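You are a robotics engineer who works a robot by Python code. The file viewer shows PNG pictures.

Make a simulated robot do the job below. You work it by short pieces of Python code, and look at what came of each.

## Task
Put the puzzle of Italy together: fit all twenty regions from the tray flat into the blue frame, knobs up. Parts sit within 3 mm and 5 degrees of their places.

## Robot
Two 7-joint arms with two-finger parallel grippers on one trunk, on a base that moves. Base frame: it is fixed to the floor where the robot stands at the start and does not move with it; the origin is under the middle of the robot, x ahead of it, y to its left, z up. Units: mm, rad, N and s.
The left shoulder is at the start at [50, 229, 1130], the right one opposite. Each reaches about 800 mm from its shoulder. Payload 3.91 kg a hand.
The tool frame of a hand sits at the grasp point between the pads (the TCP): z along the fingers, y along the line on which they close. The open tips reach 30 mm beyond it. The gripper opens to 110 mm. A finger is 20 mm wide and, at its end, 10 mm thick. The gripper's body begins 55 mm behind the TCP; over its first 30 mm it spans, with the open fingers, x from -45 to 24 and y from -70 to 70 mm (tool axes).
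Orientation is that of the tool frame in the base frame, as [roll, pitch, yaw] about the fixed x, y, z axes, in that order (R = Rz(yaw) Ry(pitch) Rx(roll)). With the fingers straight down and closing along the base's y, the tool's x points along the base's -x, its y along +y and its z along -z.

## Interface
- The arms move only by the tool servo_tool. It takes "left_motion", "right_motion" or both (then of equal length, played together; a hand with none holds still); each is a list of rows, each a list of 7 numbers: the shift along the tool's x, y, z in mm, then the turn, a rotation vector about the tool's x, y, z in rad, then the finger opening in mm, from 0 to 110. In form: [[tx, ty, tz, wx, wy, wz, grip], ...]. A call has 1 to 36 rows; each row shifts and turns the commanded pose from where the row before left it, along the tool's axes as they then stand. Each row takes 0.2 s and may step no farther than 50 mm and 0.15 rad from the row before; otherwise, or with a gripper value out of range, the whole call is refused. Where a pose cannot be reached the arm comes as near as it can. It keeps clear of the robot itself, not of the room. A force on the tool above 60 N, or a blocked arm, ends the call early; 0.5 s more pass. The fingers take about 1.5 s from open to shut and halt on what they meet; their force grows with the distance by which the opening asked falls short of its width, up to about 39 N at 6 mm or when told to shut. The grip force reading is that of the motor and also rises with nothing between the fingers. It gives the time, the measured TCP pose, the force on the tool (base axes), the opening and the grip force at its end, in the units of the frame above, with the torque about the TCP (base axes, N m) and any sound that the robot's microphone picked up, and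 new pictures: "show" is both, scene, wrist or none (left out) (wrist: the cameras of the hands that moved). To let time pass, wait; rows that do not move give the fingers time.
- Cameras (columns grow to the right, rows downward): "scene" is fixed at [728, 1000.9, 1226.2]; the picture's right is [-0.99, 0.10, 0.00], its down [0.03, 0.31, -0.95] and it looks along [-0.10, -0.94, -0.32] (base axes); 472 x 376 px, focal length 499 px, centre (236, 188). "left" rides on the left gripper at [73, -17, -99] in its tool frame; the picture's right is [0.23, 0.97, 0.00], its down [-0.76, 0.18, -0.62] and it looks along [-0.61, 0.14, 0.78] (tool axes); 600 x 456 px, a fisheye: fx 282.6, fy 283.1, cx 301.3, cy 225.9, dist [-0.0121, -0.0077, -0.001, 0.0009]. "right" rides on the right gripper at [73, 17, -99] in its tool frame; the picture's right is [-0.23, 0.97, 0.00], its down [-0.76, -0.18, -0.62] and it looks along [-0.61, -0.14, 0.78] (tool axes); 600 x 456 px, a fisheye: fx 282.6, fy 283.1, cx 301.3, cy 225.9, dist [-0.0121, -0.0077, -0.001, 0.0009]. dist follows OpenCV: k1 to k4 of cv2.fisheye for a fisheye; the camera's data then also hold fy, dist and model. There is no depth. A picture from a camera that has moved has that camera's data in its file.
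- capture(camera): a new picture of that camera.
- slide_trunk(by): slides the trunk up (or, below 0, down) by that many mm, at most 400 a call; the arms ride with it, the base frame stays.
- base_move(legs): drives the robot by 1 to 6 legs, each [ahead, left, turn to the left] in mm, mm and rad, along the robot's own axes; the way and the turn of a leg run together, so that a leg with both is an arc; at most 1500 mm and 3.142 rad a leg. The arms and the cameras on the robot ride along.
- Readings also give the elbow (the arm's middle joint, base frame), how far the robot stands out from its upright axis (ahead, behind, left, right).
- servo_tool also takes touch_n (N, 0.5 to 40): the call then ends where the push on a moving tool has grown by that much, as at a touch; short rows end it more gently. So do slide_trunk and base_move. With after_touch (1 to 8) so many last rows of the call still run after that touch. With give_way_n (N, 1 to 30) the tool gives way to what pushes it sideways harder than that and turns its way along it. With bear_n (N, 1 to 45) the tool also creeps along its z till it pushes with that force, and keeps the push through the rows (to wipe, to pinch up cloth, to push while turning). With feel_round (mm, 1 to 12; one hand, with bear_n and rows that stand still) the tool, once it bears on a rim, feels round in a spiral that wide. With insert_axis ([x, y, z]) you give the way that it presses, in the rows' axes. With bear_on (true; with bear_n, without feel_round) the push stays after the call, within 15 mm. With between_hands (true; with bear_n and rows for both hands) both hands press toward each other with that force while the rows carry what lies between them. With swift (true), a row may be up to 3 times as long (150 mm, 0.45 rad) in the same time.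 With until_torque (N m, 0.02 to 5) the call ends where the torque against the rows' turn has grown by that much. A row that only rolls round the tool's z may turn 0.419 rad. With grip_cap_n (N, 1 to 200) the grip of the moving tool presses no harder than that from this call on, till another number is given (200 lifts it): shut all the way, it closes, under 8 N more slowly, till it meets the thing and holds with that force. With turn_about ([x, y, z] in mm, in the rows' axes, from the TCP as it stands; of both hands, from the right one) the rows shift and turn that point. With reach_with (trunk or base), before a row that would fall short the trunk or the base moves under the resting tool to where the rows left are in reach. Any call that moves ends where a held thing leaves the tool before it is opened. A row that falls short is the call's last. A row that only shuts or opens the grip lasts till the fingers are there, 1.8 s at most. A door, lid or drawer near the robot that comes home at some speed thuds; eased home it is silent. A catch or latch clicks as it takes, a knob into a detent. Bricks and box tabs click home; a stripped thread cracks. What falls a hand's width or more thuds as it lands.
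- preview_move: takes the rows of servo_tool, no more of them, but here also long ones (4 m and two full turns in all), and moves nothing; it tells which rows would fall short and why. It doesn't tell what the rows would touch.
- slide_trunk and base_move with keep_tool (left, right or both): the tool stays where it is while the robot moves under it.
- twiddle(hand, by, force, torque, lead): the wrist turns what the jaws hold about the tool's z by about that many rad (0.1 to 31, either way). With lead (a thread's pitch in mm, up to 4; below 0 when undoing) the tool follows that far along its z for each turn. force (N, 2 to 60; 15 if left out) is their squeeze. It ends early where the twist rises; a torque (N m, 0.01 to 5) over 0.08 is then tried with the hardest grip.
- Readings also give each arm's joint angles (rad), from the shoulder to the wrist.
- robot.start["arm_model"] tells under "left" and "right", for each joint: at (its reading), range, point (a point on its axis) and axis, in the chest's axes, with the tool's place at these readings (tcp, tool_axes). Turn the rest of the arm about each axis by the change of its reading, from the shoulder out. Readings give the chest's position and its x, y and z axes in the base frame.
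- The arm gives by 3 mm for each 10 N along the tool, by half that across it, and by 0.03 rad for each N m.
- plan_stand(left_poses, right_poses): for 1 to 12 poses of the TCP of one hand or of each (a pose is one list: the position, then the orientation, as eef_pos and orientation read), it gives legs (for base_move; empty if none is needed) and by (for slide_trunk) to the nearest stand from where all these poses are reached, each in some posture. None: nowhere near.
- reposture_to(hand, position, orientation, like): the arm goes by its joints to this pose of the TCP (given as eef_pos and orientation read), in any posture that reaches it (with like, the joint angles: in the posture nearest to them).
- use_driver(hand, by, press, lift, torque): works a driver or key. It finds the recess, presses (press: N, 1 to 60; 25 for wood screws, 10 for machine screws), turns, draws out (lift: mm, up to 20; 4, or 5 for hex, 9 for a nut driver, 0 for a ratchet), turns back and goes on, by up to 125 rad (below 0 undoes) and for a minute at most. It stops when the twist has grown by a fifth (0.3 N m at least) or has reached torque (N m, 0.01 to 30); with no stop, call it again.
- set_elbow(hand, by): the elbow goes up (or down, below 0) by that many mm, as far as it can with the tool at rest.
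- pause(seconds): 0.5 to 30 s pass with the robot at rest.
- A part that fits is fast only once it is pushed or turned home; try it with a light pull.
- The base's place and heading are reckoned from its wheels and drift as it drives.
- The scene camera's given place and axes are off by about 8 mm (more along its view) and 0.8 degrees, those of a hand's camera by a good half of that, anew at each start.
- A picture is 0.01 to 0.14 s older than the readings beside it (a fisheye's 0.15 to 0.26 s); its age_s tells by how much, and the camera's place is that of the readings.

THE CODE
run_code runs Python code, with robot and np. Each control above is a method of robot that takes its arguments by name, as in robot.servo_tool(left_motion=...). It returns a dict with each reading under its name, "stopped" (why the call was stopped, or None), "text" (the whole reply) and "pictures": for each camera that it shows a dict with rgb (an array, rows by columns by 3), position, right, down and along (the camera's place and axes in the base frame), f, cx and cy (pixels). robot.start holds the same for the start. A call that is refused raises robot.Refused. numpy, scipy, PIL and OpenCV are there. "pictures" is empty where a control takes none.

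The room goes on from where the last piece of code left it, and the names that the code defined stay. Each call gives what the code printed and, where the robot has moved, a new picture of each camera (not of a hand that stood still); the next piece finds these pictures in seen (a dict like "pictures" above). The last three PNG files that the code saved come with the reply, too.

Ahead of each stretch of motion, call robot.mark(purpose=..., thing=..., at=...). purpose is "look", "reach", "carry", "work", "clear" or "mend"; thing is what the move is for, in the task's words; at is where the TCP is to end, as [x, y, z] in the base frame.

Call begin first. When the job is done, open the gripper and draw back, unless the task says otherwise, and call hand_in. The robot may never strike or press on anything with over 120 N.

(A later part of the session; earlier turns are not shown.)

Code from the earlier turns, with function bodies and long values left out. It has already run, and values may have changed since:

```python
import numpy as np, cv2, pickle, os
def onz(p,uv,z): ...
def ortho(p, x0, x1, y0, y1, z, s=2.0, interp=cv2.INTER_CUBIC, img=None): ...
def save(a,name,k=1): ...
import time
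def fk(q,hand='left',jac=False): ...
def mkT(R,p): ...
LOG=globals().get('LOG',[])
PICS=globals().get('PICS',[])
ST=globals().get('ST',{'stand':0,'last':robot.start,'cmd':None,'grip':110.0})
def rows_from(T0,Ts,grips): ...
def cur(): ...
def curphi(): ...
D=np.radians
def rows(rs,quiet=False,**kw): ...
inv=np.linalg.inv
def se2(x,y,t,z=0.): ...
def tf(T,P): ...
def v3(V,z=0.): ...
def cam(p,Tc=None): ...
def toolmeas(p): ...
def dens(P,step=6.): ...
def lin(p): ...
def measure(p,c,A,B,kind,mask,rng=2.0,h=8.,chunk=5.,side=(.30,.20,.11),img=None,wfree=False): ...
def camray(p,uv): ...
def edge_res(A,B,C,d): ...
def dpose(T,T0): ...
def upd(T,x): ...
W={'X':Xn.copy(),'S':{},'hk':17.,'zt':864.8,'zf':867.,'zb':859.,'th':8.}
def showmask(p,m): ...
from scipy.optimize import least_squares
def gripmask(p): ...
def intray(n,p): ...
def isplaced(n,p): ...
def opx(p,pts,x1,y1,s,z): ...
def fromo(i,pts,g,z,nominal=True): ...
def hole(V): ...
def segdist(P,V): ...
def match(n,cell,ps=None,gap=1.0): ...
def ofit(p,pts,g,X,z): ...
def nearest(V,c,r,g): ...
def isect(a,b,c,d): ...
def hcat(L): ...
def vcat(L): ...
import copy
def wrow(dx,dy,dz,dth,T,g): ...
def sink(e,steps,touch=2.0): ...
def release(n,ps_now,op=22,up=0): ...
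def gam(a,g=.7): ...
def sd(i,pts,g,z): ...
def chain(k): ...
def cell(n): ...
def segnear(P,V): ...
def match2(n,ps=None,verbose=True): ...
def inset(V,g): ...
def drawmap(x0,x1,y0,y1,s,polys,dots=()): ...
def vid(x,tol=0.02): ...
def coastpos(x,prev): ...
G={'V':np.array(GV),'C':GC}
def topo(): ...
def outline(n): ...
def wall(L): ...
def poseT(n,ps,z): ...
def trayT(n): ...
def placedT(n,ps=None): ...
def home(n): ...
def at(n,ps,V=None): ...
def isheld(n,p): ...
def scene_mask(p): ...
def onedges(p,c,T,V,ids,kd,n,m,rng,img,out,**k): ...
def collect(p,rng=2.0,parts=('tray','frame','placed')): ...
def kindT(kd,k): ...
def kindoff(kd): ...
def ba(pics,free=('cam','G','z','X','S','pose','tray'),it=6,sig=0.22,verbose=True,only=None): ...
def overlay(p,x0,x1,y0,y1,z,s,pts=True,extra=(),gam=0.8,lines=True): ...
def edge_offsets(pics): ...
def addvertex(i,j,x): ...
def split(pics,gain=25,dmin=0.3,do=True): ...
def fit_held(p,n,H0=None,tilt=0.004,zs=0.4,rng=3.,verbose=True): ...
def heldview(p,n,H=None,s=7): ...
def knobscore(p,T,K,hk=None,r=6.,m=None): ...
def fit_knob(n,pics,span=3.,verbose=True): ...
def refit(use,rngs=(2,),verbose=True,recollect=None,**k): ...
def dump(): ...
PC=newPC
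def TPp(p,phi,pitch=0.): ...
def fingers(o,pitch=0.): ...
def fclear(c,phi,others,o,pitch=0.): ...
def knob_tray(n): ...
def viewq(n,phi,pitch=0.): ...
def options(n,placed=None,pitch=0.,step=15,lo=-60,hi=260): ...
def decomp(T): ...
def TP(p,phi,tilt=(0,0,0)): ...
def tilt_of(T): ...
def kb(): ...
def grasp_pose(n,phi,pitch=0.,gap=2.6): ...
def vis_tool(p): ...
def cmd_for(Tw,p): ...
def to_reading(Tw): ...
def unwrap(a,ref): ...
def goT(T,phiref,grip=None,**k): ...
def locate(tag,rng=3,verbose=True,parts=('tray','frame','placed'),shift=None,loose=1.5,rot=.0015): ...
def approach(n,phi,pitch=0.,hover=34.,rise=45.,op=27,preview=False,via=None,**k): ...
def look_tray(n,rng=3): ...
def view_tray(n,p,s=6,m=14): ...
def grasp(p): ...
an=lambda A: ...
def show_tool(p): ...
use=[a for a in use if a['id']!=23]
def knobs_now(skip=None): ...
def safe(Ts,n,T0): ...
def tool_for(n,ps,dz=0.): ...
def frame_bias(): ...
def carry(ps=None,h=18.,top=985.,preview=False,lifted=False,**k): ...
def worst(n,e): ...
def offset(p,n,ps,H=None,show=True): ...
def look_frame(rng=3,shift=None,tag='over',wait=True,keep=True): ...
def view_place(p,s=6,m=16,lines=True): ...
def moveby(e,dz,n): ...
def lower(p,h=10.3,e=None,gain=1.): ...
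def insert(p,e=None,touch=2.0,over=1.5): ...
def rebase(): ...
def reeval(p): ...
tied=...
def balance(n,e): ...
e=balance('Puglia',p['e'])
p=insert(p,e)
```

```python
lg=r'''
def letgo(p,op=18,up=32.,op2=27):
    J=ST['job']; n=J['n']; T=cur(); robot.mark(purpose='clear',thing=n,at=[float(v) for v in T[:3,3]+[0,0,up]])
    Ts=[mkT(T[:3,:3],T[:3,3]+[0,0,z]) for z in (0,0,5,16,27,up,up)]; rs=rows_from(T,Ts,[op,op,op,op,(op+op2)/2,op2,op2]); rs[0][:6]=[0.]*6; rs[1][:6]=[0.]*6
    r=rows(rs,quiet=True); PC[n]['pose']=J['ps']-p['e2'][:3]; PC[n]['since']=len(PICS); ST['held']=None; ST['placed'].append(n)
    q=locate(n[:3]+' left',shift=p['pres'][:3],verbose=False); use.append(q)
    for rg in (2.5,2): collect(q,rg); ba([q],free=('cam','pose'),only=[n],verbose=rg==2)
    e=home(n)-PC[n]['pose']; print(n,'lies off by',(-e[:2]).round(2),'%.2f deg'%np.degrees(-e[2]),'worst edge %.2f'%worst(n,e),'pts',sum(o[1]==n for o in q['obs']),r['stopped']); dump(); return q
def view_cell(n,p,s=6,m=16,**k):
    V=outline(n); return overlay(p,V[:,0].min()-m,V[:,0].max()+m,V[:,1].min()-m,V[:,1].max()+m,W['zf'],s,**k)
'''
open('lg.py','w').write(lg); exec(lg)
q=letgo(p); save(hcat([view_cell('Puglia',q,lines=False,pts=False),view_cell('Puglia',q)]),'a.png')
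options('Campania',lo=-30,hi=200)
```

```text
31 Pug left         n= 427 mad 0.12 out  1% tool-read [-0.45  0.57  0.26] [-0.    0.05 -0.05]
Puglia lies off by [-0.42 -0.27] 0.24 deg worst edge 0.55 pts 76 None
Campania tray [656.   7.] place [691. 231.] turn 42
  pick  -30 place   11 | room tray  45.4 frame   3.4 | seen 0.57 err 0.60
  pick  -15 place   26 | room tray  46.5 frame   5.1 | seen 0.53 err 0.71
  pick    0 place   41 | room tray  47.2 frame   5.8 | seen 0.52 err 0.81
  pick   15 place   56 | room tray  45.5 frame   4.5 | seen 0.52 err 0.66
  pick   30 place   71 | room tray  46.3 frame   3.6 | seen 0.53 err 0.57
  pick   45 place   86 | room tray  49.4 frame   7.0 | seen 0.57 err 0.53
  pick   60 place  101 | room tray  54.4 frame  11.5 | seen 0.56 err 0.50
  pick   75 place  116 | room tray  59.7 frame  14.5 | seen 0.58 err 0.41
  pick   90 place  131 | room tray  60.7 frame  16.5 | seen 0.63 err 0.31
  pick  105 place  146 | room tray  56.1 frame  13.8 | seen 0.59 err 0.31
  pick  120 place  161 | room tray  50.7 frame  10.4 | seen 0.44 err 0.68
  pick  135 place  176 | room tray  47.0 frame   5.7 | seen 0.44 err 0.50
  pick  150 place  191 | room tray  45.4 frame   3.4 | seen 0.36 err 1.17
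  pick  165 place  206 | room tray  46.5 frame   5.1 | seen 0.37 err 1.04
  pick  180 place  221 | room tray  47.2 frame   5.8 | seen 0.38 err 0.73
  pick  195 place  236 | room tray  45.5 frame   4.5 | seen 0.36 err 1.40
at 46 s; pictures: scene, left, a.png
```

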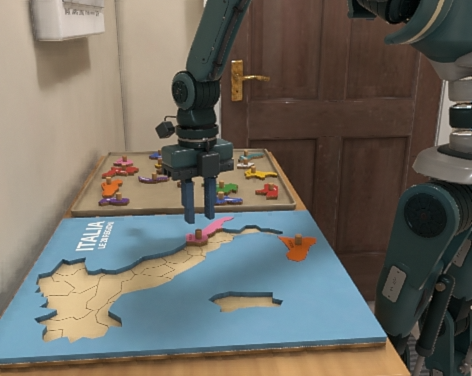

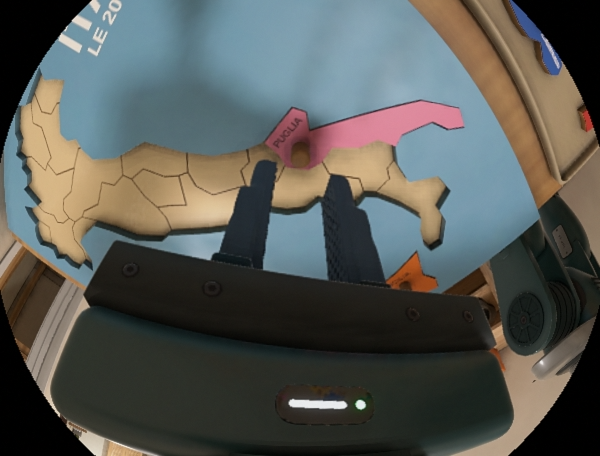

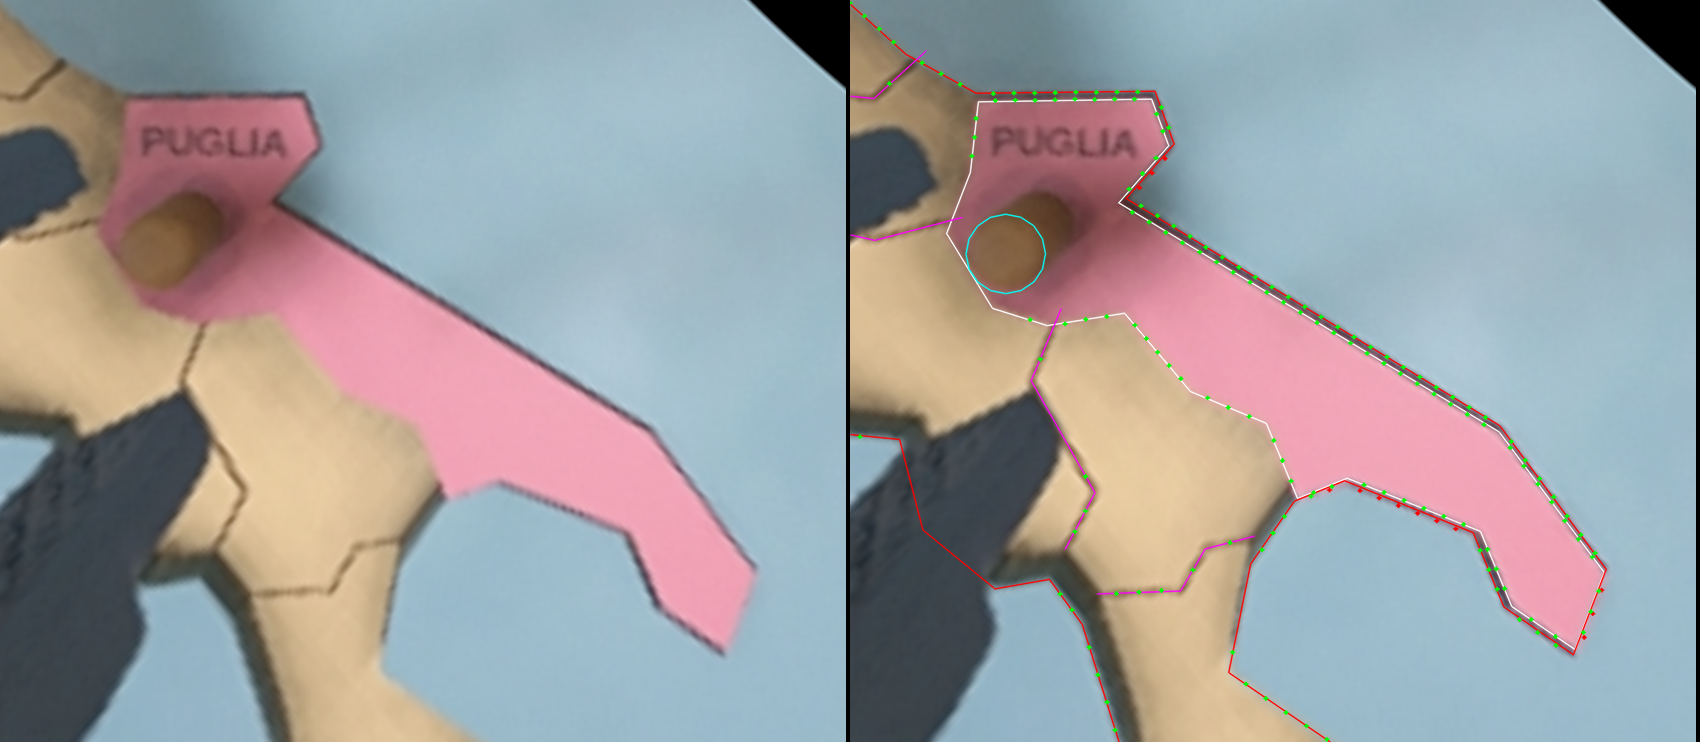

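```python
bp=r'''
def clearances(n,ps,real_only=False):
    """gaps from the piece at ps to the wall and to its neighbours (as they lie, or as they should)"""
    P=at(n,ps,dens(outline(n),1.5)); nb={G['E'].get((b,a)) for (a,b),k in G['E'].items() if k==n}-{None}
    L=next(L for L in G['loops'] if n in('Sicilia','Sardegna') and set(L)==set(G['C'][n]) or n not in('Sicilia','Sardegna'))
    out={'wall':segdist(P,wall(L))}
    for k in nb:
        if k in ST['placed']: out[k]=-segdist(P,at(k,PC[k]['pose']))
        elif not real_only: out[k+'*']=-segdist(P,at(k,home(k)))
    return out
def best_pose(n,verbose=True):
    def f(x):
        c=clearances(n,home(n)+x*[1,1,.02]); return np.r_[np.concatenate([np.maximum(0,1.45-v)**2*(0.8 if k.endswith('*') else 1) for k,v in c.items()]),0.3*x]
    ps=home(n)+least_squares(f,np.zeros(3),diff_step=None,x_scale=1).x*[1,1,.02]
    if verbose: print('aim',(ps-home(n))[:2].round(2),'%.2f deg'%np.degrees(ps[2]),{k:round(v.min(),2) for k,v in clearances(n,ps).items()})
    return ps
def gaps(p,e=None):
    J=ST['job']; ps=J['ps']-p['e'][:3]+(0 if e is None else e[:3]); c={k:round(float(v.min()),2) for k,v in clearances(J['n'],ps,True).items()}; print('gaps',c); return min(c.values())
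def tray_ok(n,p):
    r=np.array([x for o,x in zip(p['obs'],p['res']) if o[0]==0 and o[1]==n]); ok=len(r)>=14 and np.mean(np.abs(r)<.6)>.8
    print('tray fit',len(r),'good %.2f'%(np.mean(np.abs(r)<.6) if len(r) else 0)); return ok
def fetch(n,phi,pitch=0.,**k):
    k0=knob_tray(n); p=approach(n,D(phi),D(pitch),**k)
    if p is None: return None
    a=view_tray(n,p,s=5)
    if not tray_ok(n,p) or np.linalg.norm(knob_tray(n)-k0)>4: save(a,'a.png'); print('CHECK'); return None
    q=grasp(p)
    if q is None: save(a,'a.png'); print('STOPPED'); return None
    save(hcat([a,heldview(q,n,s=5)]),'a.png'); return q
def bring(**k):
    n=ST['job']['n']; p=carry(best_pose(n,False),**k)
    if p is None: return None
    return settle(p)
def settle(p):
    n=ST['job']['n']; refit(use,(2,),recollect=use[-4:],verbose=1,it=4); rebase(); ST['job']['ps']=best_pose(n); reeval(p); save(view_place(p),'b.png'); return p
'''
open('bp.py','w').write(bp); exec(bp)
q=fetch('Campania',90)
```

```text
every row is in reach 9
t 47.7 p [657.4   8.9 930.2] phi 89.93 zax [-1.  1.] F [0.0, -0.3, 0.1] M [-0.02, 0.02, 0.01] open 27.4 0.0 q [0.379, 1.597, -0.953, 2.079, -1.852, 1.065, 0.044] elb [649.8, 270.3, 1271.6] stop None
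  err [-0.06 -1.72 -0.39] [ 0.06  0.03 -0.07] rows 9
 32 Cam over         n= 195 mad 0.18 out  2% tool-read [0.91 0.96 0.09] [-0.01  0.02 -0.03]
Campania knob moved [ 0.24 -0.25] pics [32]
tray pose moved [ 0.14 -0.02] -0.16 knob [ 0.16 -0.37] pts 33
to go [ -0.36  -0.96 -33.68] [-0.03 -0.15  0.11]
tray fit 33 good 1.00
t 50.4 p [658.3  10.5 897.4] phi 89.93 zax [-1.  1.] F [0.0, 0.2, 0.2] M [0.0, 0.0, -0.01] open 27.4 0.0 q [0.342, 1.527, -0.984, 2.014, -1.92, 1.023, 0.051] elb [654.2, 261.3, 1251.2] stop None
  err [1.2  0.83 0.49] [ 0.08  0.18 -0.18] rows 9
t 51.6 p [658.3  10.3 897.4] phi 89.82 zax [ 3. -0.] F [0.6, 0.3, -0.1] M [0.0, 0.03, -0.01] open 10.7 39.2 q [0.342, 1.527, -0.984, 2.018, -1.929, 1.023, 0.058] elb [654.2, 261.3, 1251.2] stop None
 33 Cam grip         n= 137 mad 0.19 out  1% tool-read [0.58 1.39 0.24] [0.09 0.08 0.01]
held n=47 mad 0.27 d [0.73 0.01 0.49] [-0.1   0.23  0.06] sd [0.08 0.06 0.17] [0.16 0.15 0.12]
knob in tool [1.42 0.04 0.1 ]
at 52 s; pictures: scene, left, a.png
```

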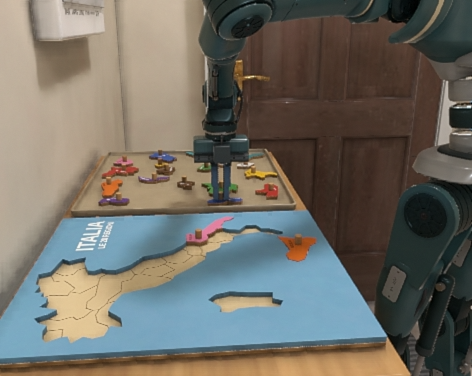

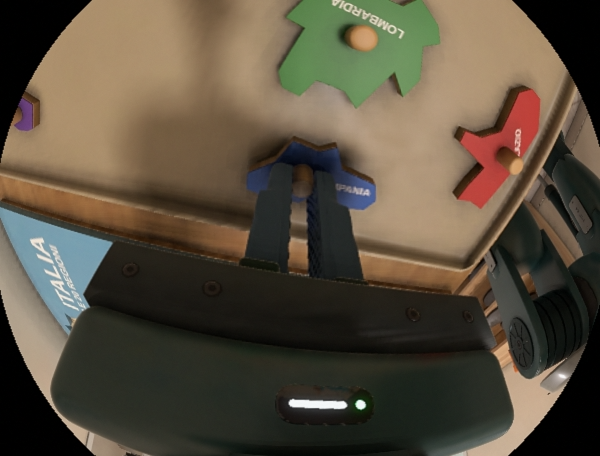

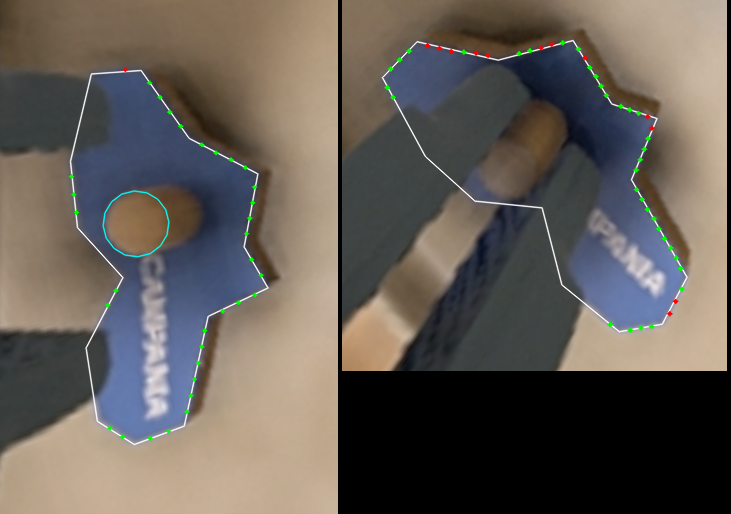

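```python
t0=time.time(); refit(use,(2,),recollect=use[-4:],verbose=3,it=5); split(use); rebase(); print(time.time()-t0)
p=bring()
```

```text
31 Pug left         n= 427 mad 0.10 out  0% tool-read [-0.21  0.11  0.26] [-0.    0.04 -0.04]
 32 Cam over         n= 195 mad 0.09 out  0% tool-read [ 0.97  0.5  -0.02] [ 0.01 -0.   -0.01]
 33 Cam grip         n= 137 mad 0.10 out  0% tool-read [0.52 1.02 0.04] [0.03 0.04 0.05]
X [ 2.1   1.21 -3.06] [ 0.01 -0.35 -0.05] {'zt': 864.13, 'zf': 865.76, 'zb': 857.98, 'th': 8.59, 'dp': 0.6, 'dw': 0.31}
held n=47 mad 0.26 d [0.75 0.04 0.42] [-0.11  0.23  0.02] sd [0.08 0.06 0.17] [0.16 0.15 0.12]
3.0673437118530273
every row is in reach 10 clear of knobs (np.float64(8.1), 8, np.float64(8.1), np.float64(6.1)) top z 974
t 54.0 p [688.1 233.5 918.8] phi 131.53 zax [1. 5.] F [0.1, 0.0, -0.1] M [0.0, 0.03, -0.01] open 10.7 39.4 q [0.414, 2.032, -1.6, 1.969, -1.449, 0.394, 0.058] elb [596.7, 312.4, 1382.5] stop None
  err [-1.42 -0.57  2.02] [ 0.02  0.25 -0.23] rows 10
 34 Cam over         n= 448 mad 0.15 out  1% tool-read [ 0.02  1.25 -0.76] [ 0.02 -0.05 -0.11]
to add: dx 1.40 dy -1.11 dth 0.32 deg, height 18.85 (18.8..19.0), worst edge 1.98
held n=46 mad 0.29 d [ 0.43 -0.25  0.39] [ 0.02  0.22 -0.21] sd [0.09 0.06 0.21] [0.2  0.18 0.13]
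to add: dx 0.99 dy -0.86 dth 0.53 deg, height 19.23 (19.1..19.6), worst edge 1.62
 34 Cam over         n= 448 mad 0.13 out  1% tool-read [ 0.04  1.02 -0.71] [ 0.02 -0.04 -0.09]
X [ 2.06  1.09 -3.  ] [ 0.01 -0.35 -0.04] {'zt': 864.12, 'zf': 865.76, 'zb': 857.98, 'th': 8.71, 'dp': 0.6, 'dw': 0.32}
held n=47 mad 0.28 d [0.75 0.04 0.42] [-0.1   0.21 -0.01] sd [0.08 0.06 0.17] [0.16 0.15 0.12]
aim [ 0.12 -0.14] -0.05 deg {'wall': np.float64(1.0), 'Puglia': np.float64(0.92), 'Basilicata*': np.float64(1.02), 'Molise*': np.float64(1.01), 'Lazio*': np.float64(1.2)}
to add: dx 1.48 dy -1.12 dth 0.29 deg, height 18.71 (18.6..18.9), worst edge 2.02
held n=46 mad 0.29 d [ 0.42 -0.25  0.38] [ 0.03  0.2  -0.25] sd [0.09 0.06 0.21] [0.2  0.18 0.13]
to add: dx 1.07 dy -0.86 dth 0.54 deg, height 19.08 (18.9..19.4), worst edge 1.69
at 54 s; pictures: scene, left, b.png
```

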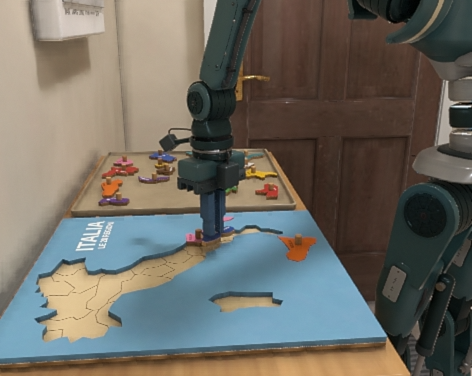

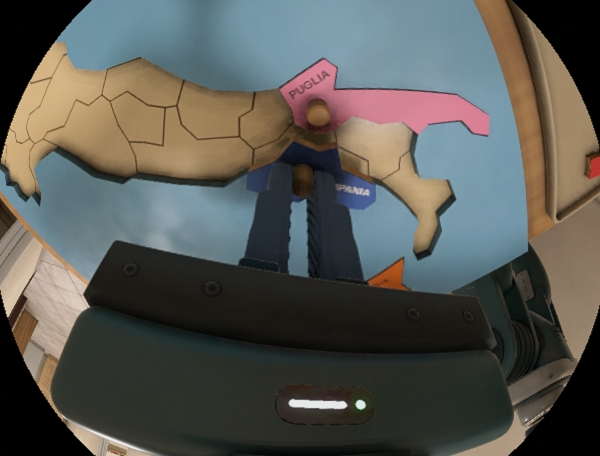

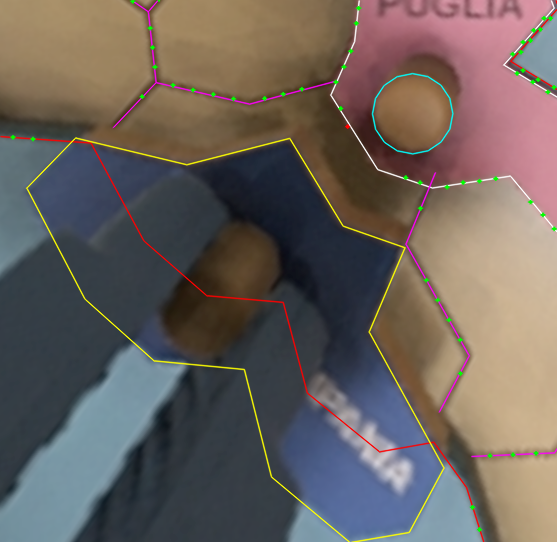

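```python
vis=open('vis.py').read()
vis=vis.replace("x,sc[i]))","x,sc[i],0. if kind=='line' else float(np.log((np.interp(x-1.3,s,y.mean(1))+1e-3)/(np.interp(x+1.3,s,y.mean(1))+1e-3))),0. if kind=='line' else float(-1 if wfree else ws[k])))")
open('vis.py','w').write(vis)
def reload_all():
    for f in ('vis','vis2','vis3','vis4','vis5','tied','pl','pk','cr','lg','bp'): exec(open(f+'.py').read(),globals())
reload_all()
near=[q for q in use if q['id'] in (7,9,11,21,26,27,31,32,33,34,14,15,28)]
Wsave=copy.deepcopy((W,G,PC)); Tsave={q['id']:q['Tc'].copy() for q in use}
for gm in (2.2,1.6,1.0):
    W['gam']=gm
    for q in near: collect(q,2,parts=q.get('parts',('tray','frame','placed')))
    ba(near,verbose=False,it=4)
    A=np.array([(o[0],o[9],o[10],r,o[6]) for q in near for o,r in zip(q['obs'],q['res']) if o[0]!=2])
    print('gam',gm,'mad %.3f'%(1.48*np.median(np.abs(A[:,3]))),{k:round(W[k],2) for k in('dp','dw','th','zf','zb')})
    for kd in (0,1):
        for lab,sel in (('no side',(A[:,2]>=0)&(A[:,2]<.2)),('thin',(A[:,2]>=.2)&(A[:,2]<2)),('wide',A[:,2]>=2)):
            B=A[sel&(A[:,0]==kd)]; print('  kind',kd,lab,[(lo,len(b),round(np.median(b[:,3]),2)) for lo,hi in ((-4,-1),(-1,-.3),(-.3,.3),(.3,1),(1,5)) for b in [B[(B[:,1]>=lo)&(B[:,1]<hi)]] if len(b)>8])
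    q=PICS[33]; H=fit_held(q,'Campania',inv(q['Tc'])@trayT('Campania'),zs=.25,tilt=.003); fit_held(PICS[34],'Campania',H)
```

```text
gam 2.2 mad 0.097 {'dp': 0.62, 'dw': 0.36, 'th': 8.61, 'zf': 865.84, 'zb': 858.09}
  kind 0 no side [(-4, 10, np.float64(-0.01)), (-1, 303, np.float64(0.01)), (-0.3, 171, np.float64(-0.0)), (0.3, 186, np.float64(-0.01)), (1, 207, np.float64(-0.01))]
  kind 0 thin [(-0.3, 18, np.float64(-0.04)), (0.3, 21, np.float64(-0.01)), (1, 60, np.float64(0.03))]
  kind 0 wide [(-1, 9, np.float64(0.2)), (-0.3, 33, np.float64(0.06)), (0.3, 173, np.float64(-0.02)), (1, 454, np.float64(-0.0))]
  kind 1 no side [(-1, 46, np.float64(0.11)), (-0.3, 193, np.float64(0.01)), (0.3, 121, np.float64(-0.05)), (1, 86, np.float64(-0.01))]
  kind 1 thin [(0.3, 9, np.float64(0.06)), (1, 34, np.float64(0.06))]
  kind 1 wide [(1, 328, np.float64(0.01))]
held n=46 mad 0.30 d [ 0.84 -0.01  0.56] [-0.07  0.25  0.03] sd [0.08 0.06 0.17] [0.16 0.15 0.12]
held n=46 mad 0.27 d [ 0.45 -0.27  0.46] [ 0.07  0.21 -0.27] sd [0.09 0.06 0.21] [0.2  0.18 0.13]
gam 1.6 mad 0.094 {'dp': 0.57, 'dw': 0.3, 'th': 8.63, 'zf': 865.97, 'zb': 858.28}
  kind 0 no side [(-1, 265, np.float64(-0.01)), (-0.3, 267, np.float64(0.01)), (0.3, 219, np.float64(0.0)), (1, 119, np.float64(-0.01))]
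  kind 0 thin [(-0.3, 28, np.float64(-0.01)), (0.3, 37, np.float64(-0.0)), (1, 39, np.float64(0.03))]
  kind 0 wide [(-0.3, 64, np.float64(0.01)), (0.3, 241, np.float64(-0.01)), (1, 350, np.float64(-0.01))]
  kind 1 no side [(-1, 13, np.float64(0.06)), (-0.3, 253, np.float64(0.0)), (0.3, 110, np.float64(-0.01)), (1, 72, np.float64(0.0))]
  kind 1 thin [(0.3, 12, np.float64(0.17)), (1, 29, np.float64(0.07))]
  kind 1 wide [(0.3, 15, np.float64(0.16)), (1, 317, np.float64(0.01))]
held n=46 mad 0.23 d [0.73 0.06 0.54] [-0.03  0.17  0.06] sd [0.08 0.06 0.17] [0.16 0.15 0.12]
held n=47 mad 0.27 d [ 0.33 -0.18  0.31] [ 0.01  0.16 -0.21] sd [0.09 0.06 0.21] [0.2  0.18 0.12]
gam 1.0 mad 0.101 {'dp': 0.52, 'dw': 0.22, 'th': 8.57, 'zf': 866.19, 'zb': 858.53}
  kind 0 no side [(-1, 120, np.float64(-0.03)), (-0.3, 506, np.float64(0.0)), (0.3, 233, np.float64(0.0)), (1, 19, np.float64(0.03))]
  kind 0 thin [(-0.3, 41, np.float64(-0.01)), (0.3, 59, np.float64(0.03))]
  kind 0 wide [(-0.3, 110, np.float64(-0.02)), (0.3, 409, np.float64(-0.01)), (1, 121, np.float64(0.02))]
  kind 1 no side [(-0.3, 318, np.float64(-0.0)), (0.3, 78, np.float64(0.0)), (1, 45, np.float64(0.06))]
  kind 1 thin [(0.3, 34, np.float64(0.1))]
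  kind 1 wide [(0.3, 156, np.float64(0.02)), (1, 179, np.float64(0.03))]
held n=45 mad 0.21 d [0.59 0.12 0.41] [-0.04  0.1   0.1 ] sd [0.09 0.06 0.18] [0.16 0.15 0.13]
held n=47 mad 0.31 d [ 0.2  -0.05  0.18] [-0.17  0.09 -0.14] sd [0.1  0.07 0.23] [0.2  0.19 0.13]
at 54 s; pictures: none, as the robot has not moved
```

```python
W['gam']=1.6; refit(use,(2,),verbose=1,it=5); rebase(); n='Campania'; reeval(p)
def hv(p,n,H,s=9,g=.5):
    V=outline(n); c=cam(p,inv(H)); x0,y0=V.min(0)-6; x1,y1=V.max(0)+6
    a=np.clip(255*(ortho(c,x0,x1,y0,y1,0,s)/255.)**g*1.2,0,255).astype(np.uint8).copy(); px=lambda P:np.round(np.c_[(y1-P[:,1])*s,(x1-P[:,0])*s]).astype(int)
    for v in px(V): cv2.circle(a,tuple(int(x) for x in v),2,(255,255,255),-1)
    ob,r=p['hobs']
    for q,e in zip(px(onz(c,ob[:,2:4],0)),r): cv2.circle(a,tuple(int(v) for v in q),2,(0,255,0) if abs(e)<.25 else (255,0,0) if e>0 else (255,255,0),-1)
    return a
save(hcat([hv(PICS[33],n,PC[n]['H']),hv(p,n,p['H'])]),'a.png',1.3)
for q in (PICS[33],p):
    ob,r=q['hobs']; print([(int(i),round(float(r[ob[:,0]==i].mean()),2),round(float(ob[ob[:,0]==i,8].mean()),1)) for i in np.unique(ob[:,0])])
```

```text
34 Cam over         n= 444 mad 0.11 out  1% tool-read [ 0.04  0.98 -0.73] [ 0.03 -0.05 -0.11]
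X [ 2.07  1.04 -3.21] [ 0.01 -0.35 -0.05] {'zt': 864.12, 'zf': 865.91, 'zb': 858.17, 'th': 8.66, 'dp': 0.55, 'dw': 0.27}
held n=46 mad 0.22 d [0.66 0.12 0.42] [-0.08  0.14  0.03] sd [0.08 0.06 0.17] [0.16 0.15 0.12]
to add: dx 1.53 dy -1.15 dth 0.24 deg, height 18.64 (18.6..18.7), worst edge 2.06
held n=46 mad 0.24 d [ 0.3  -0.15  0.23] [-0.05  0.15 -0.2 ] sd [0.09 0.06 0.21] [0.2  0.18 0.13]
to add: dx 1.24 dy -0.99 dth 0.44 deg, height 18.87 (18.8..19.1), worst edge 1.85
[(0, 0.33, 0.0), (1, -0.08, 5.5), (2, 0.02, 0.0), (3, -0.07, 6.4), (4, 0.03, 5.7), (5, 0.18, 3.5), (6, 0.06, 5.7), (7, 0.07, 0.0), (8, 0.03, 0.0), (12, -0.01, 0.0), (13, 0.03, 0.0)]
[(0, 0.44, 0.0), (1, 0.0, 5.5), (2, -0.16, 0.0), (3, 0.08, 6.3), (4, 0.01, 5.6), (5, -0.13, 3.4), (6, 0.13, 5.7), (7, -0.16, 0.0), (8, 0.28, 0.0), (12, -0.05, 0.0), (13, -0.07, 0.0)]
at 54 s; pictures: a.png
```

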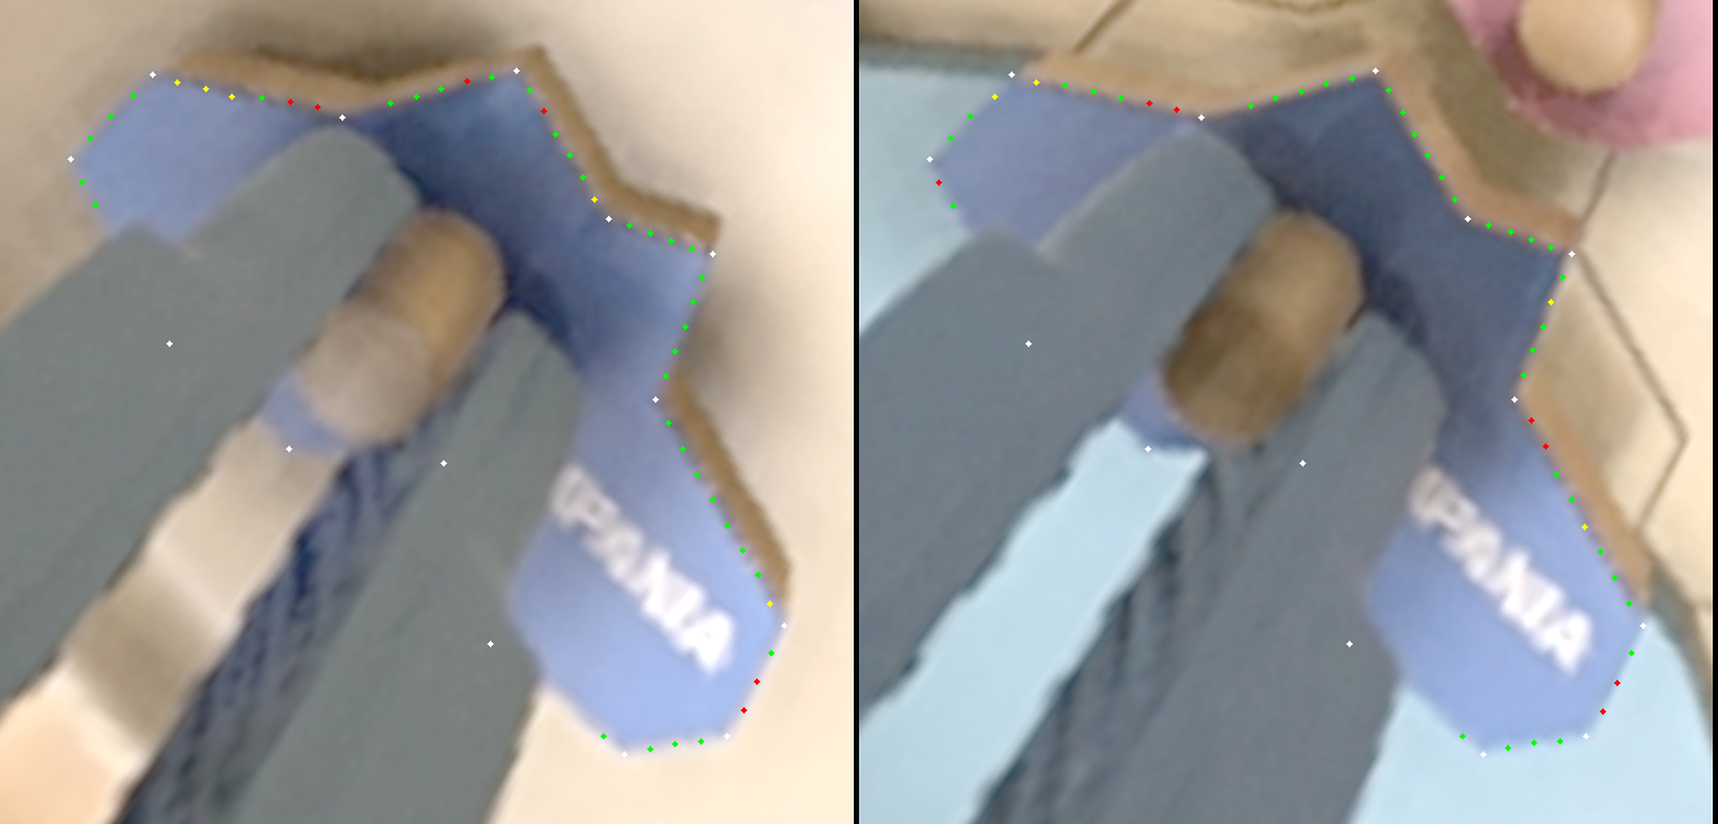

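```python
extra=r'''
def rebase():
    n=ST['job']['n']
    if ST.get('held'):
        q=PICS[PC[n]['gp']]; PC[n]['H']=fit_held(q,n,inv(q['Tc'])@trayT(n),zs=.12,tilt=.002)
    H=fit_held(PICS[11],'Sicilia',inv(PICS[11]['Tc'])@trayT('Sicilia'),verbose=False,zs=.12,tilt=.002); W['kcam']=tf(H,v3(PC['Sicilia']['K']))[0]
def reeval(p,loose=False):
    J=ST['job']; n=J['n']; e1=offset(p,n,J['ps']); H2=fit_held(p,n,**(dict(zs=.5,tilt=.01) if loose else dict(zs=.12,tilt=.002))); e2=offset(p,n,J['ps'],H2); p['H']=H2; p['e']=(e1+e2)/2; p['e1']=e1; p['e2']=e2
def look_frame(rng=3,shift=None,tag='over',wait=True,keep=True):
    J=ST['job']; n=J['n']; p=locate(n[:3]+' '+tag,rng,shift=shift if shift is not None else use[-1]['pres'][:3],wait=wait)
    if keep: use.append(p)
    reeval(p,loose=tag=='in'); return p
def balance(n,e):
    from scipy.optimize import minimize
    s=minimize(lambda t:worst(n,np.r_[e[:2]-t,e[2]])+0.05*np.linalg.norm(e[:2]-t),e[:2],method='Nelder-Mead',options=dict(initial_simplex=[e[:2],e[:2]+[.2,0],e[:2]+[0,.2]])); print('shift only',s.x.round(2),'leaves %.2f'%worst(n,np.r_[e[:2]-s.x,e[2]])); return np.r_[s.x,0,e[3]]
'''
open('bp.py','a').write(extra); reload_all(); rebase(); reeval(p)
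e=p['e'].copy(); e[2]-=np.sign(e[2])*min(abs(e[2]),D(0.15)); ask=e.copy(); was=p['e'].copy()
p=lower(p,h=10.0,e=e); print('asked',ask[:2].round(2),np.degrees(ask[2]).round(2),'got',(was-p['e'])[:2].round(2),np.degrees(was-p['e'])[2].round(2)); gaps(p); save(view_place(p),'a.png')
```

```text
held n=46 mad 0.26 d [0.56 0.17 0.17] [-0.04  0.1  -0.01] sd [0.06 0.05 0.11] [0.11 0.11 0.11]
to add: dx 1.63 dy -1.21 dth 0.28 deg, height 18.39 (18.3..18.5), worst edge 2.19
held n=46 mad 0.22 d [ 0.26 -0.13  0.11] [-0.02  0.1  -0.25] sd [0.06 0.05 0.11] [0.11 0.11 0.11]
to add: dx 1.39 dy -1.07 dth 0.53 deg, height 18.50 (18.4..18.6), worst edge 2.07
 35 Cam low          n= 426 mad 0.12 out  1% tool-read [-0.24  0.36 -0.66] [ 0.01  0.03 -0.08]
to add: dx -1.56 dy 0.17 dth -0.22 deg, height 9.21 (9.1..9.3), worst edge 1.61
held n=45 mad 0.20 d [ 0.23 -0.16  0.07] [ 0.01  0.05 -0.47] sd [0.06 0.05 0.11] [0.11 0.11 0.11]
to add: dx -1.76 dy 0.34 dth 0.25 deg, height 9.28 (9.2..9.4), worst edge 1.92
asked [ 1.51 -1.14] 0.26 got [ 3.17 -1.4 ] 0.39
gaps {'wall': 1.62, 'Puglia': -0.75}
at 56 s; pictures: scene, left, a.png
```

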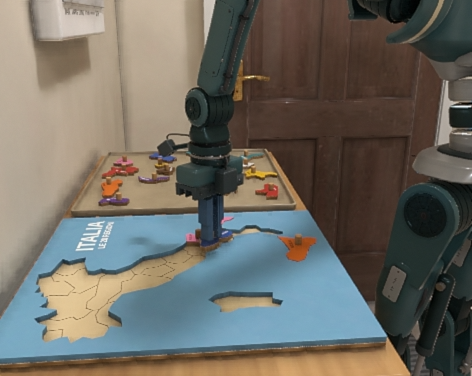

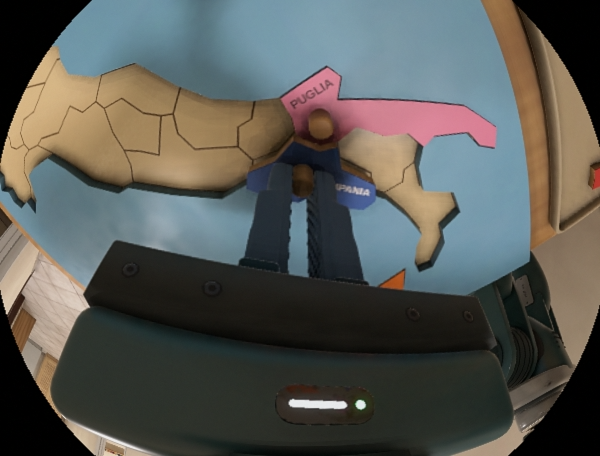

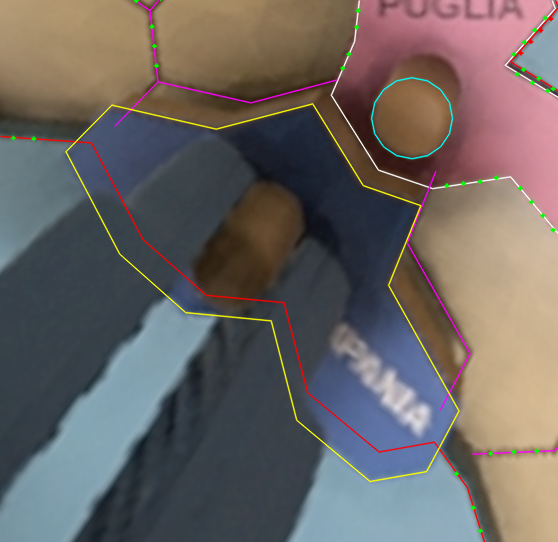

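```python
def cmderr(ids=None):
    prev=None
    for q in use:
        if q.get('cmd') is None or (ids and q['id']<ids): continue
        T=inv(se2(*W['S'].get(q['stand'],(0,0,0))))@vis_tool(q); e=dpose(T,q['cmd']); m=dpose(toolmeas(q),q['cmd'])
        print('%3d %-10s seen-cmd'%(q['id'],q['tag']),e[:3].round(2),np.degrees(e[3:]).round(2),'read-cmd',m[:3].round(2),'dq',None if prev is None else np.degrees(np.array(q['q'])-prev).round(1)); prev=np.array(q['q'])
cmderr()
def hp(q,H):
    Ht=W['X']@H; return tf(Ht,v3(PC['Campania']['K']))[0].round(2),np.degrees(np.arctan2(Ht[1,0],Ht[0,0])).round(2)
for i in (33,34,35):
    H=fit_held(PICS[i],'Campania',zs=.12,tilt=.002,verbose=False); print(i,hp(PICS[i],H))
def patch(q): g=q['rgb'][180:200,334:373].astype(np.float32).mean(2); return cv2.resize(g/g.mean(),None,fx=4,fy=4,interpolation=cv2.INTER_CUBIC)
for i in (34,35):
    wm=np.eye(2,3,dtype=np.float32); print(i,cv2.findTransformECC(patch(PICS[33]),patch(PICS[i]),wm,cv2.MOTION_TRANSLATION)[1][:,2]/4)
```

```text
11 sic grip   seen-cmd [ 0.63  0.09 -1.2 ] [-0.13 -0.02  0.03] read-cmd [ 0.77 -0.39 -1.41] dq None
 12 sic lifted seen-cmd [ 0.64  0.3  -2.18] [-0.09 -0.01  0.02] read-cmd [ 0.36 -0.46 -1.42] dq [ 1.   0.  -0.8  0.1  0.4 -0.1  0. ]
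 13 frame A    seen-cmd [ 0.64  0.01 -1.49] [0.07 0.2  0.12] read-cmd [ 0.9   0.29 -0.79] dq [-2.  64.1  0.8 26.6 -5.1  1.7 -7. ]
 14 sic way    seen-cmd [ 0.24 -1.21 -0.6 ] [0.06 0.11 0.18] read-cmd [-0.74 -0.67 -0.47] dq [-13.1  12.8 -14.6   6.4 -11.7 -22.2   5.8]
 15 sic hover  seen-cmd [ 1.42 -1.94 -0.44] [ 0.    0.06 -0.03] read-cmd [ 1.21 -1.34 -0.45] dq [ -8.8  -3.5 -16.7  -1.9 -16.8 -20.   18. ]
 16 sic low    seen-cmd [ 1.02 -1.58 -0.06] [-0.04  0.03  0.22] read-cmd [ 1.22 -1.07 -0.29] dq [-2.2 -4.  -2.1 -1.5 -4.1 -4.   5.9]
 18 mainland   seen-cmd [ 0.76 -1.38  2.32] [-0.04 -0.02  0.19] read-cmd [ 0.65 -0.56  1.58] dq [-18.3  -2.4  47.6 -39.3  66.2  24.5 -55.1]
 21 Pug over2  seen-cmd [0.98 1.09 1.45] [ 0.18 -0.09 -0.19] read-cmd [1.13 1.13 1.99] dq [ -6.7 -60.1  31.7 -15.3 -39.9  15.5  51.8]
 26 Pug over   seen-cmd [-0.81  1.54 -0.81] [0.17 0.03 0.27] read-cmd [-0.17  1.27 -1.03] dq [  3.8  -4.2   0.7 -14.9   0.    1.3 -11. ]
 27 Pug grip   seen-cmd [0.58 2.27 0.41] [0.33 0.15 0.06] read-cmd [1.49 2.45 0.5 ] dq [-1.3 -3.3 -0.8 -5.6 -0.6 -3.5 -3.1]
 28 Pug over   seen-cmd [0.84 1.84 1.41] [ 0.    0.05 -0.19] read-cmd [1.6  2.56 1.53] dq [-17.7  50.8 -34.1  51.4  22.2 -46.4  71. ]
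 29 Pug low    seen-cmd [0.59 1.55 1.36] [0.03 0.08 0.08] read-cmd [0.67 2.08 1.19] dq [-0.5 -1.7 -0.2 -1.3 -0.5 -0.7  0.9]
 31 Pug left   seen-cmd [-1.73 -0.23 -0.98] [0.09 0.06 0.03] read-cmd [-1.5  -0.13 -1.29] dq [ 0.4  3.6  1.5  2.3  2.   1.9 -1.5]
 32 Cam over   seen-cmd [ 0.44 -0.03 -0.5 ] [ 0.08  0.13 -0.08] read-cmd [-0.45 -0.38 -0.44] dq [ -4.3 -24.4  31.8   8.2 -26.6  31.1  16.4]
 33 Cam grip   seen-cmd [0.98 0.95 0.06] [ 0.11  0.01 -0.21] read-cmd [0.5  0.05 0.05] dq [-2.  -4.1 -1.7 -3.6 -4.5 -2.2  0.8]
 34 Cam over   seen-cmd [-1.61  0.82  1.18] [ 0.17  0.27 -0.33] read-cmd [-1.65 -0.16  1.9 ] dq [  4.1  28.9 -35.3  -2.8  27.5 -35.9   0. ]
 35 Cam low    seen-cmd [0.03 0.56 0.44] [ 0.17  0.25 -0.08] read-cmd [0.26 0.19 1.1 ] dq [-0.4 -1.9  0.  -1.5 -0.6 -0.5  1.2]
33 (array([ 4.58,  0.73, 32.56]), np.float64(-48.28))
34 (array([ 4.8 ,  0.64, 32.57]), np.float64(-47.98))
35 (array([ 4.8 ,  0.68, 32.61]), np.float64(-47.77))
34 [-0.19 -0.02]
35 [-0.2  -0.03]
at 56 s; pictures: none, as the robot has not moved
```

```python
def nudge(p,e,dz=0.):
    n=ST['job']['n']; was=p['e'].copy(); T=moveby(e,dz,n); goT(T,curphi(),0,v=4.,still=1,quiet=True); q=look_frame(tag='low')
    print('asked',e[:2].round(2),np.degrees(e[2]).round(2),round(dz,2),'got',(was-q['e'])[:2].round(2),np.degrees(was-q['e'])[2].round(2),(q['e']-was)[3].round(2)); gaps(q); return q
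p=nudge(p,np.r_[p['e'][:2],0,0])
```

```text
36 Cam low          n= 438 mad 0.12 out  0% tool-read [ 0.33 -0.22 -0.76] [ 0.03  0.03 -0.1 ]
to add: dx 1.25 dy -0.27 dth -0.22 deg, height 9.20 (9.1..9.3), worst edge 1.39
held n=45 mad 0.21 d [ 0.26 -0.13  0.11] [ 0.01  0.07 -0.38] sd [0.06 0.05 0.11] [0.11 0.11 0.11]
to add: dx 1.02 dy -0.13 dth 0.16 deg, height 9.30 (9.2..9.4), worst edge 1.06
asked [-1.66  0.26] 0.0 0.0 got [-2.8   0.46] 0.04 0.01
gaps {'wall': -0.2, 'Puglia': 1.91}
at 57 s; pictures: scene
```

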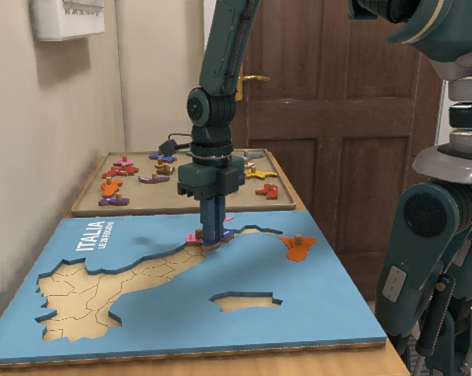

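```python
Rb=se2(0,0,ST['last']['robot x, y, heading'][2])[:3,:3]
for a,b in ((15,16),(16,17),(26,27),(28,29),(29,30),(32,33),(34,35),(35,36)):
    A,B=PICS[a],PICS[b]; qa,qb=np.array(A['q']),np.array(B['q']); dfk=Rb@(fk(qb)[:3,3]-fk(qa)[:3,3]); dv=vis_tool(B)[:3,3]-vis_tool(A)[:3,3]
    dc=(B['cmd'][:3,3]-A['cmd'][:3,3]) if B['cmd'] is not None else np.zeros(3)
    T,J,_=fk(qa,jac=True); J[:3]=Rb@J[:3]; J[3:]=Rb@J[3:]
    dd=dpose(vis_tool(B),vis_tool(A))-(dpose(B['cmd'],A['cmd']) if B['cmd'] is not None else 0)
    print(a,b,'cmd',dc.round(2),'seen',dv.round(2),'fk',dfk.round(2),'dq mrad',((qb-qa)*1000).round(),'excess mrad',(np.linalg.pinv(J*np.r_[1,1,1,300,300,300][:,None])@(dd*np.r_[1,1,1,300,300,300])*1000).round(1) if B['cmd'] is not None else '')
print(J[:3].round())
for t,r in LOG[-7:]: print(t,r['time_s'],r['left_eef_pos'],r['left_joint angles'],r['chest position'],r['left_elbow'])
```

```text
15 16 cmd [ -0.54   1.24 -10.92] seen [ -0.94   1.6  -10.54] fk [ -2.14   1.79 -12.14] dq mrad [-39. -70. -37. -26. -72. -69. 103.] excess mrad [-0.3  3.6 -0.2  1.3  0.  -0.7  1.7]
16 17 cmd [0. 0. 0.] seen [ 0.05 -0.41 -9.52] fk [ 0.54  0.21 -7.17] dq mrad [-28. -50. -14. -18. -49. -41.  67.] excess mrad 
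26 27 cmd [  2.47  -0.57 -33.4 ] seen [  3.86   0.15 -32.18] fk [  4.45   0.98 -31.84] dq mrad [-22. -57. -14. -98. -10. -61. -54.] excess mrad [  5.4  -1.8   0.   -8.1  -0.3   6.8 -10.1]
28 29 cmd [ 2.17 -0.17 -8.92] seen [ 1.92 -0.45 -8.98] fk [ 1.29 -0.6  -9.55] dq mrad [ -9. -30.  -4. -23.  -9. -12.  16.] excess mrad [-1.1 -0.4  1.3  0.9 -1.7  0.5  7.2]
29 30 cmd [0. 0. 0.] seen [ 0.03 -0.21 -9.73] fk [ 0.19  0.39 -9.41] dq mrad [-10. -27.  -7. -19. -15. -17.  15.] excess mrad 
32 33 cmd [ -0.36  -0.96 -33.68] seen [  0.18   0.03 -33.12] fk [  0.7   -0.63 -32.55] dq mrad [-35. -72. -29. -62. -79. -38.  14.] excess mrad [-0.6  4.5 -0.7  1.7  0.1 -2.3 -2.7]
34 35 cmd [ 1.47 -1.16 -8.44] seen [ 3.11 -1.42 -9.18] fk [ 2.87 -1.76 -9.72] dq mrad [ -7. -34.   0. -27. -10.  -9.  21.] excess mrad [ 1.6 -4.   1.2 -6.5  4.6  2.7 -0.4]
35 36 cmd [-1.66  0.26  0.  ] seen [-2.81  0.43 -0.  ] fk [-3.1   1.02  0.2 ] dq mrad [ -7.   4.  -2.  10. -14.  -8.  15.] excess mrad [-2.4  1.2 -0.6  3.9 -6.2 -3.   6.5]
[[ 181.  251.  257. -403.  -57. -115.    0.]
 [-318.  292. -381. -251.  -43.  151.    0.]
 [  66.  301.  113.  -33.   -0.    1.    0.]]
rows 51.6 [658.3, 10.3, 897.4] [0.342, 1.527, -0.984, 2.018, -1.929, 1.023, 0.058] [150.8, 59.3, 1275.0] [654.2, 261.3, 1251.2]
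go 54.0 [688.1, 233.5, 918.8] [0.414, 2.032, -1.6, 1.969, -1.449, 0.394, 0.058] [151.2, 57.5, 1274.3] [596.7, 312.4, 1382.5]
pause 54.5 [688.2, 233.3, 918.9] [0.414, 2.032, -1.6, 1.97, -1.449, 0.396, 0.058] [151.3, 57.5, 1274.3] [596.7, 312.4, 1382.5]
go 55.6 [690.9, 232.9, 909.7] [0.407, 1.998, -1.6, 1.943, -1.457, 0.387, 0.079] [151.4, 57.5, 1274.3] [604.1, 310.5, 1374.7]
pause 56.1 [691.0, 232.9, 909.7] [0.407, 1.998, -1.6, 1.943, -1.459, 0.387, 0.079] [151.4, 57.5, 1274.3] [604.1, 310.5, 1374.7]
go 56.8 [687.5, 234.3, 909.7] [0.4, 2.002, -1.602, 1.953, -1.475, 0.379, 0.096] [151.3, 57.5, 1274.3] [604.0, 308.9, 1376.4]
pause 57.3 [687.4, 234.4, 909.7] [0.4, 2.002, -1.602, 1.953, -1.473, 0.379, 0.094] [151.3, 57.5, 1274.3] [604.0, 308.9, 1376.4]
at 57 s; pictures: none, as the robot has not moved
```

```python
e=p['e'].copy(); e[:3]=[0.4,-0.1,0]
p=insert(p,e); gaps(p); save(hcat([view_place(p,lines=False),view_place(p)]),'a.png')
```

```text
t 58.5 p [688.2 234.4 907.3] phi 132.10 zax [1. 7.] F [-0.6, -0.2, -0.5] M [-0.02, 0.0, 0.03] open 10.7 38.9 q [0.398, 1.997, -1.602, 1.948, -1.477, 0.377, 0.098] elb [605.3, 311.0, 1375.1] stop stopped in row 4 (left hand): the force on the tool changed by as much as was asked; the commanded pose now lies on the row's line, as far along as the tool got
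 37 Cam in           n= 431 mad 0.11 out  1% tool-read [-0.15 -0.63 -0.14] [ 0.03  0.07 -0.14]
to add: dx 0.93 dy -0.02 dth -0.21 deg, height 7.57 (7.5..7.7), worst edge 1.02
held n=46 mad 0.15 d [ 0.26 -0.14  0.23] [ 0.03  0.26 -0.24] sd [0.11 0.08 0.26] [0.35 0.29 0.15]
to add: dx 0.69 dy 0.13 dth 0.03 deg, height 7.79 (7.7..8.0), worst edge 0.71
gaps {'wall': 0.1, 'Puglia': 1.54}
at 59 s; pictures: scene, a.png
```

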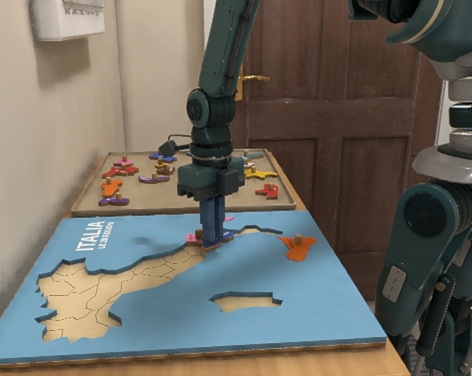

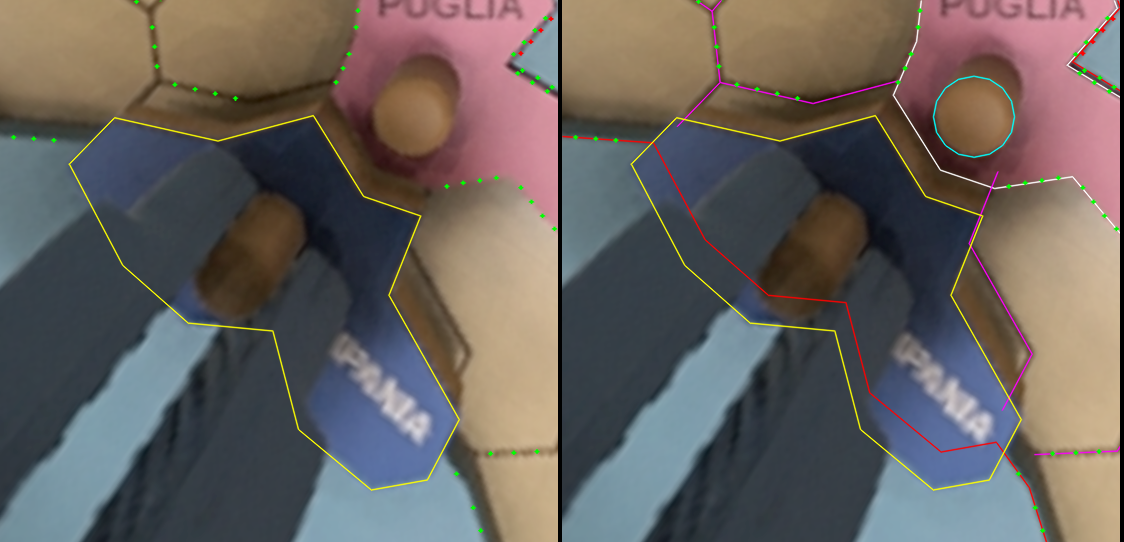

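```python
ins=r'''
def insert(p,e=None,touch=2.0,over=1.5,first=(.8,1,1,1.2,1.2)):
    n=ST['job']['n']; e=(p['e'] if e is None else e).copy(); T0=cur(); tot=p['e'][3]+over; steps=list(first); rest=tot-sum(steps)-3; k=max(0,int(np.ceil(rest/1.7-.2))); steps+=[rest/max(k,1)]*k+[1,1,1]
    Ts=[moveby(e,-z,n) for z in np.cumsum(steps)]; r=rows(rows_from(T0,Ts,[0]*len(Ts)),touch_n=touch)
    q=look_frame(tag='in'); gaps(q); return q
'''
open('bp.py','a').write(ins); exec(ins)
e=p['e'].copy(); e[:3]=[0.8,0,0]
p=insert(p,e,first=(0,0.3,.6,1,1.2)); save(hcat([view_place(p,lines=False),view_place(p)]),'a.png')
```

```text
t 61.7 p [690.4 233.2 899.8] phi 132.10 zax [1. 7.] F [-0.1, -0.1, -0.5] M [0.03, -0.03, 0.01] open 10.7 39.4 q [0.391, 1.972, -1.604, 1.932, -1.492, 0.367, 0.115] elb [607.6, 303.5, 1370.8] stop stopped in row 10 (left hand): the force on the tool changed by as much as was asked; the commanded pose now lies on the row's line, as far along as the tool got
 38 Cam in           n= 420 mad 0.11 out  1% tool-read [-0.88 -0.06  0.19] [ 0.01  0.04 -0.08]
to add: dx 0.16 dy 0.42 dth -0.22 deg, height 0.20 (0.1..0.3), worst edge 0.55
held n=44 mad 0.37 d [ 0.21 -0.19  0.47] [ 1.48  0.87 -0.29] sd [0.12 0.08 0.29] [0.4  0.34 0.16]
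to add: dx -0.02 dy 0.62 dth 0.06 deg, height 0.53 (-0.1..1.5), worst edge 0.59
gaps {'wall': 0.75, 'Puglia': 0.75}
at 62 s; pictures: scene, left, a.png
```

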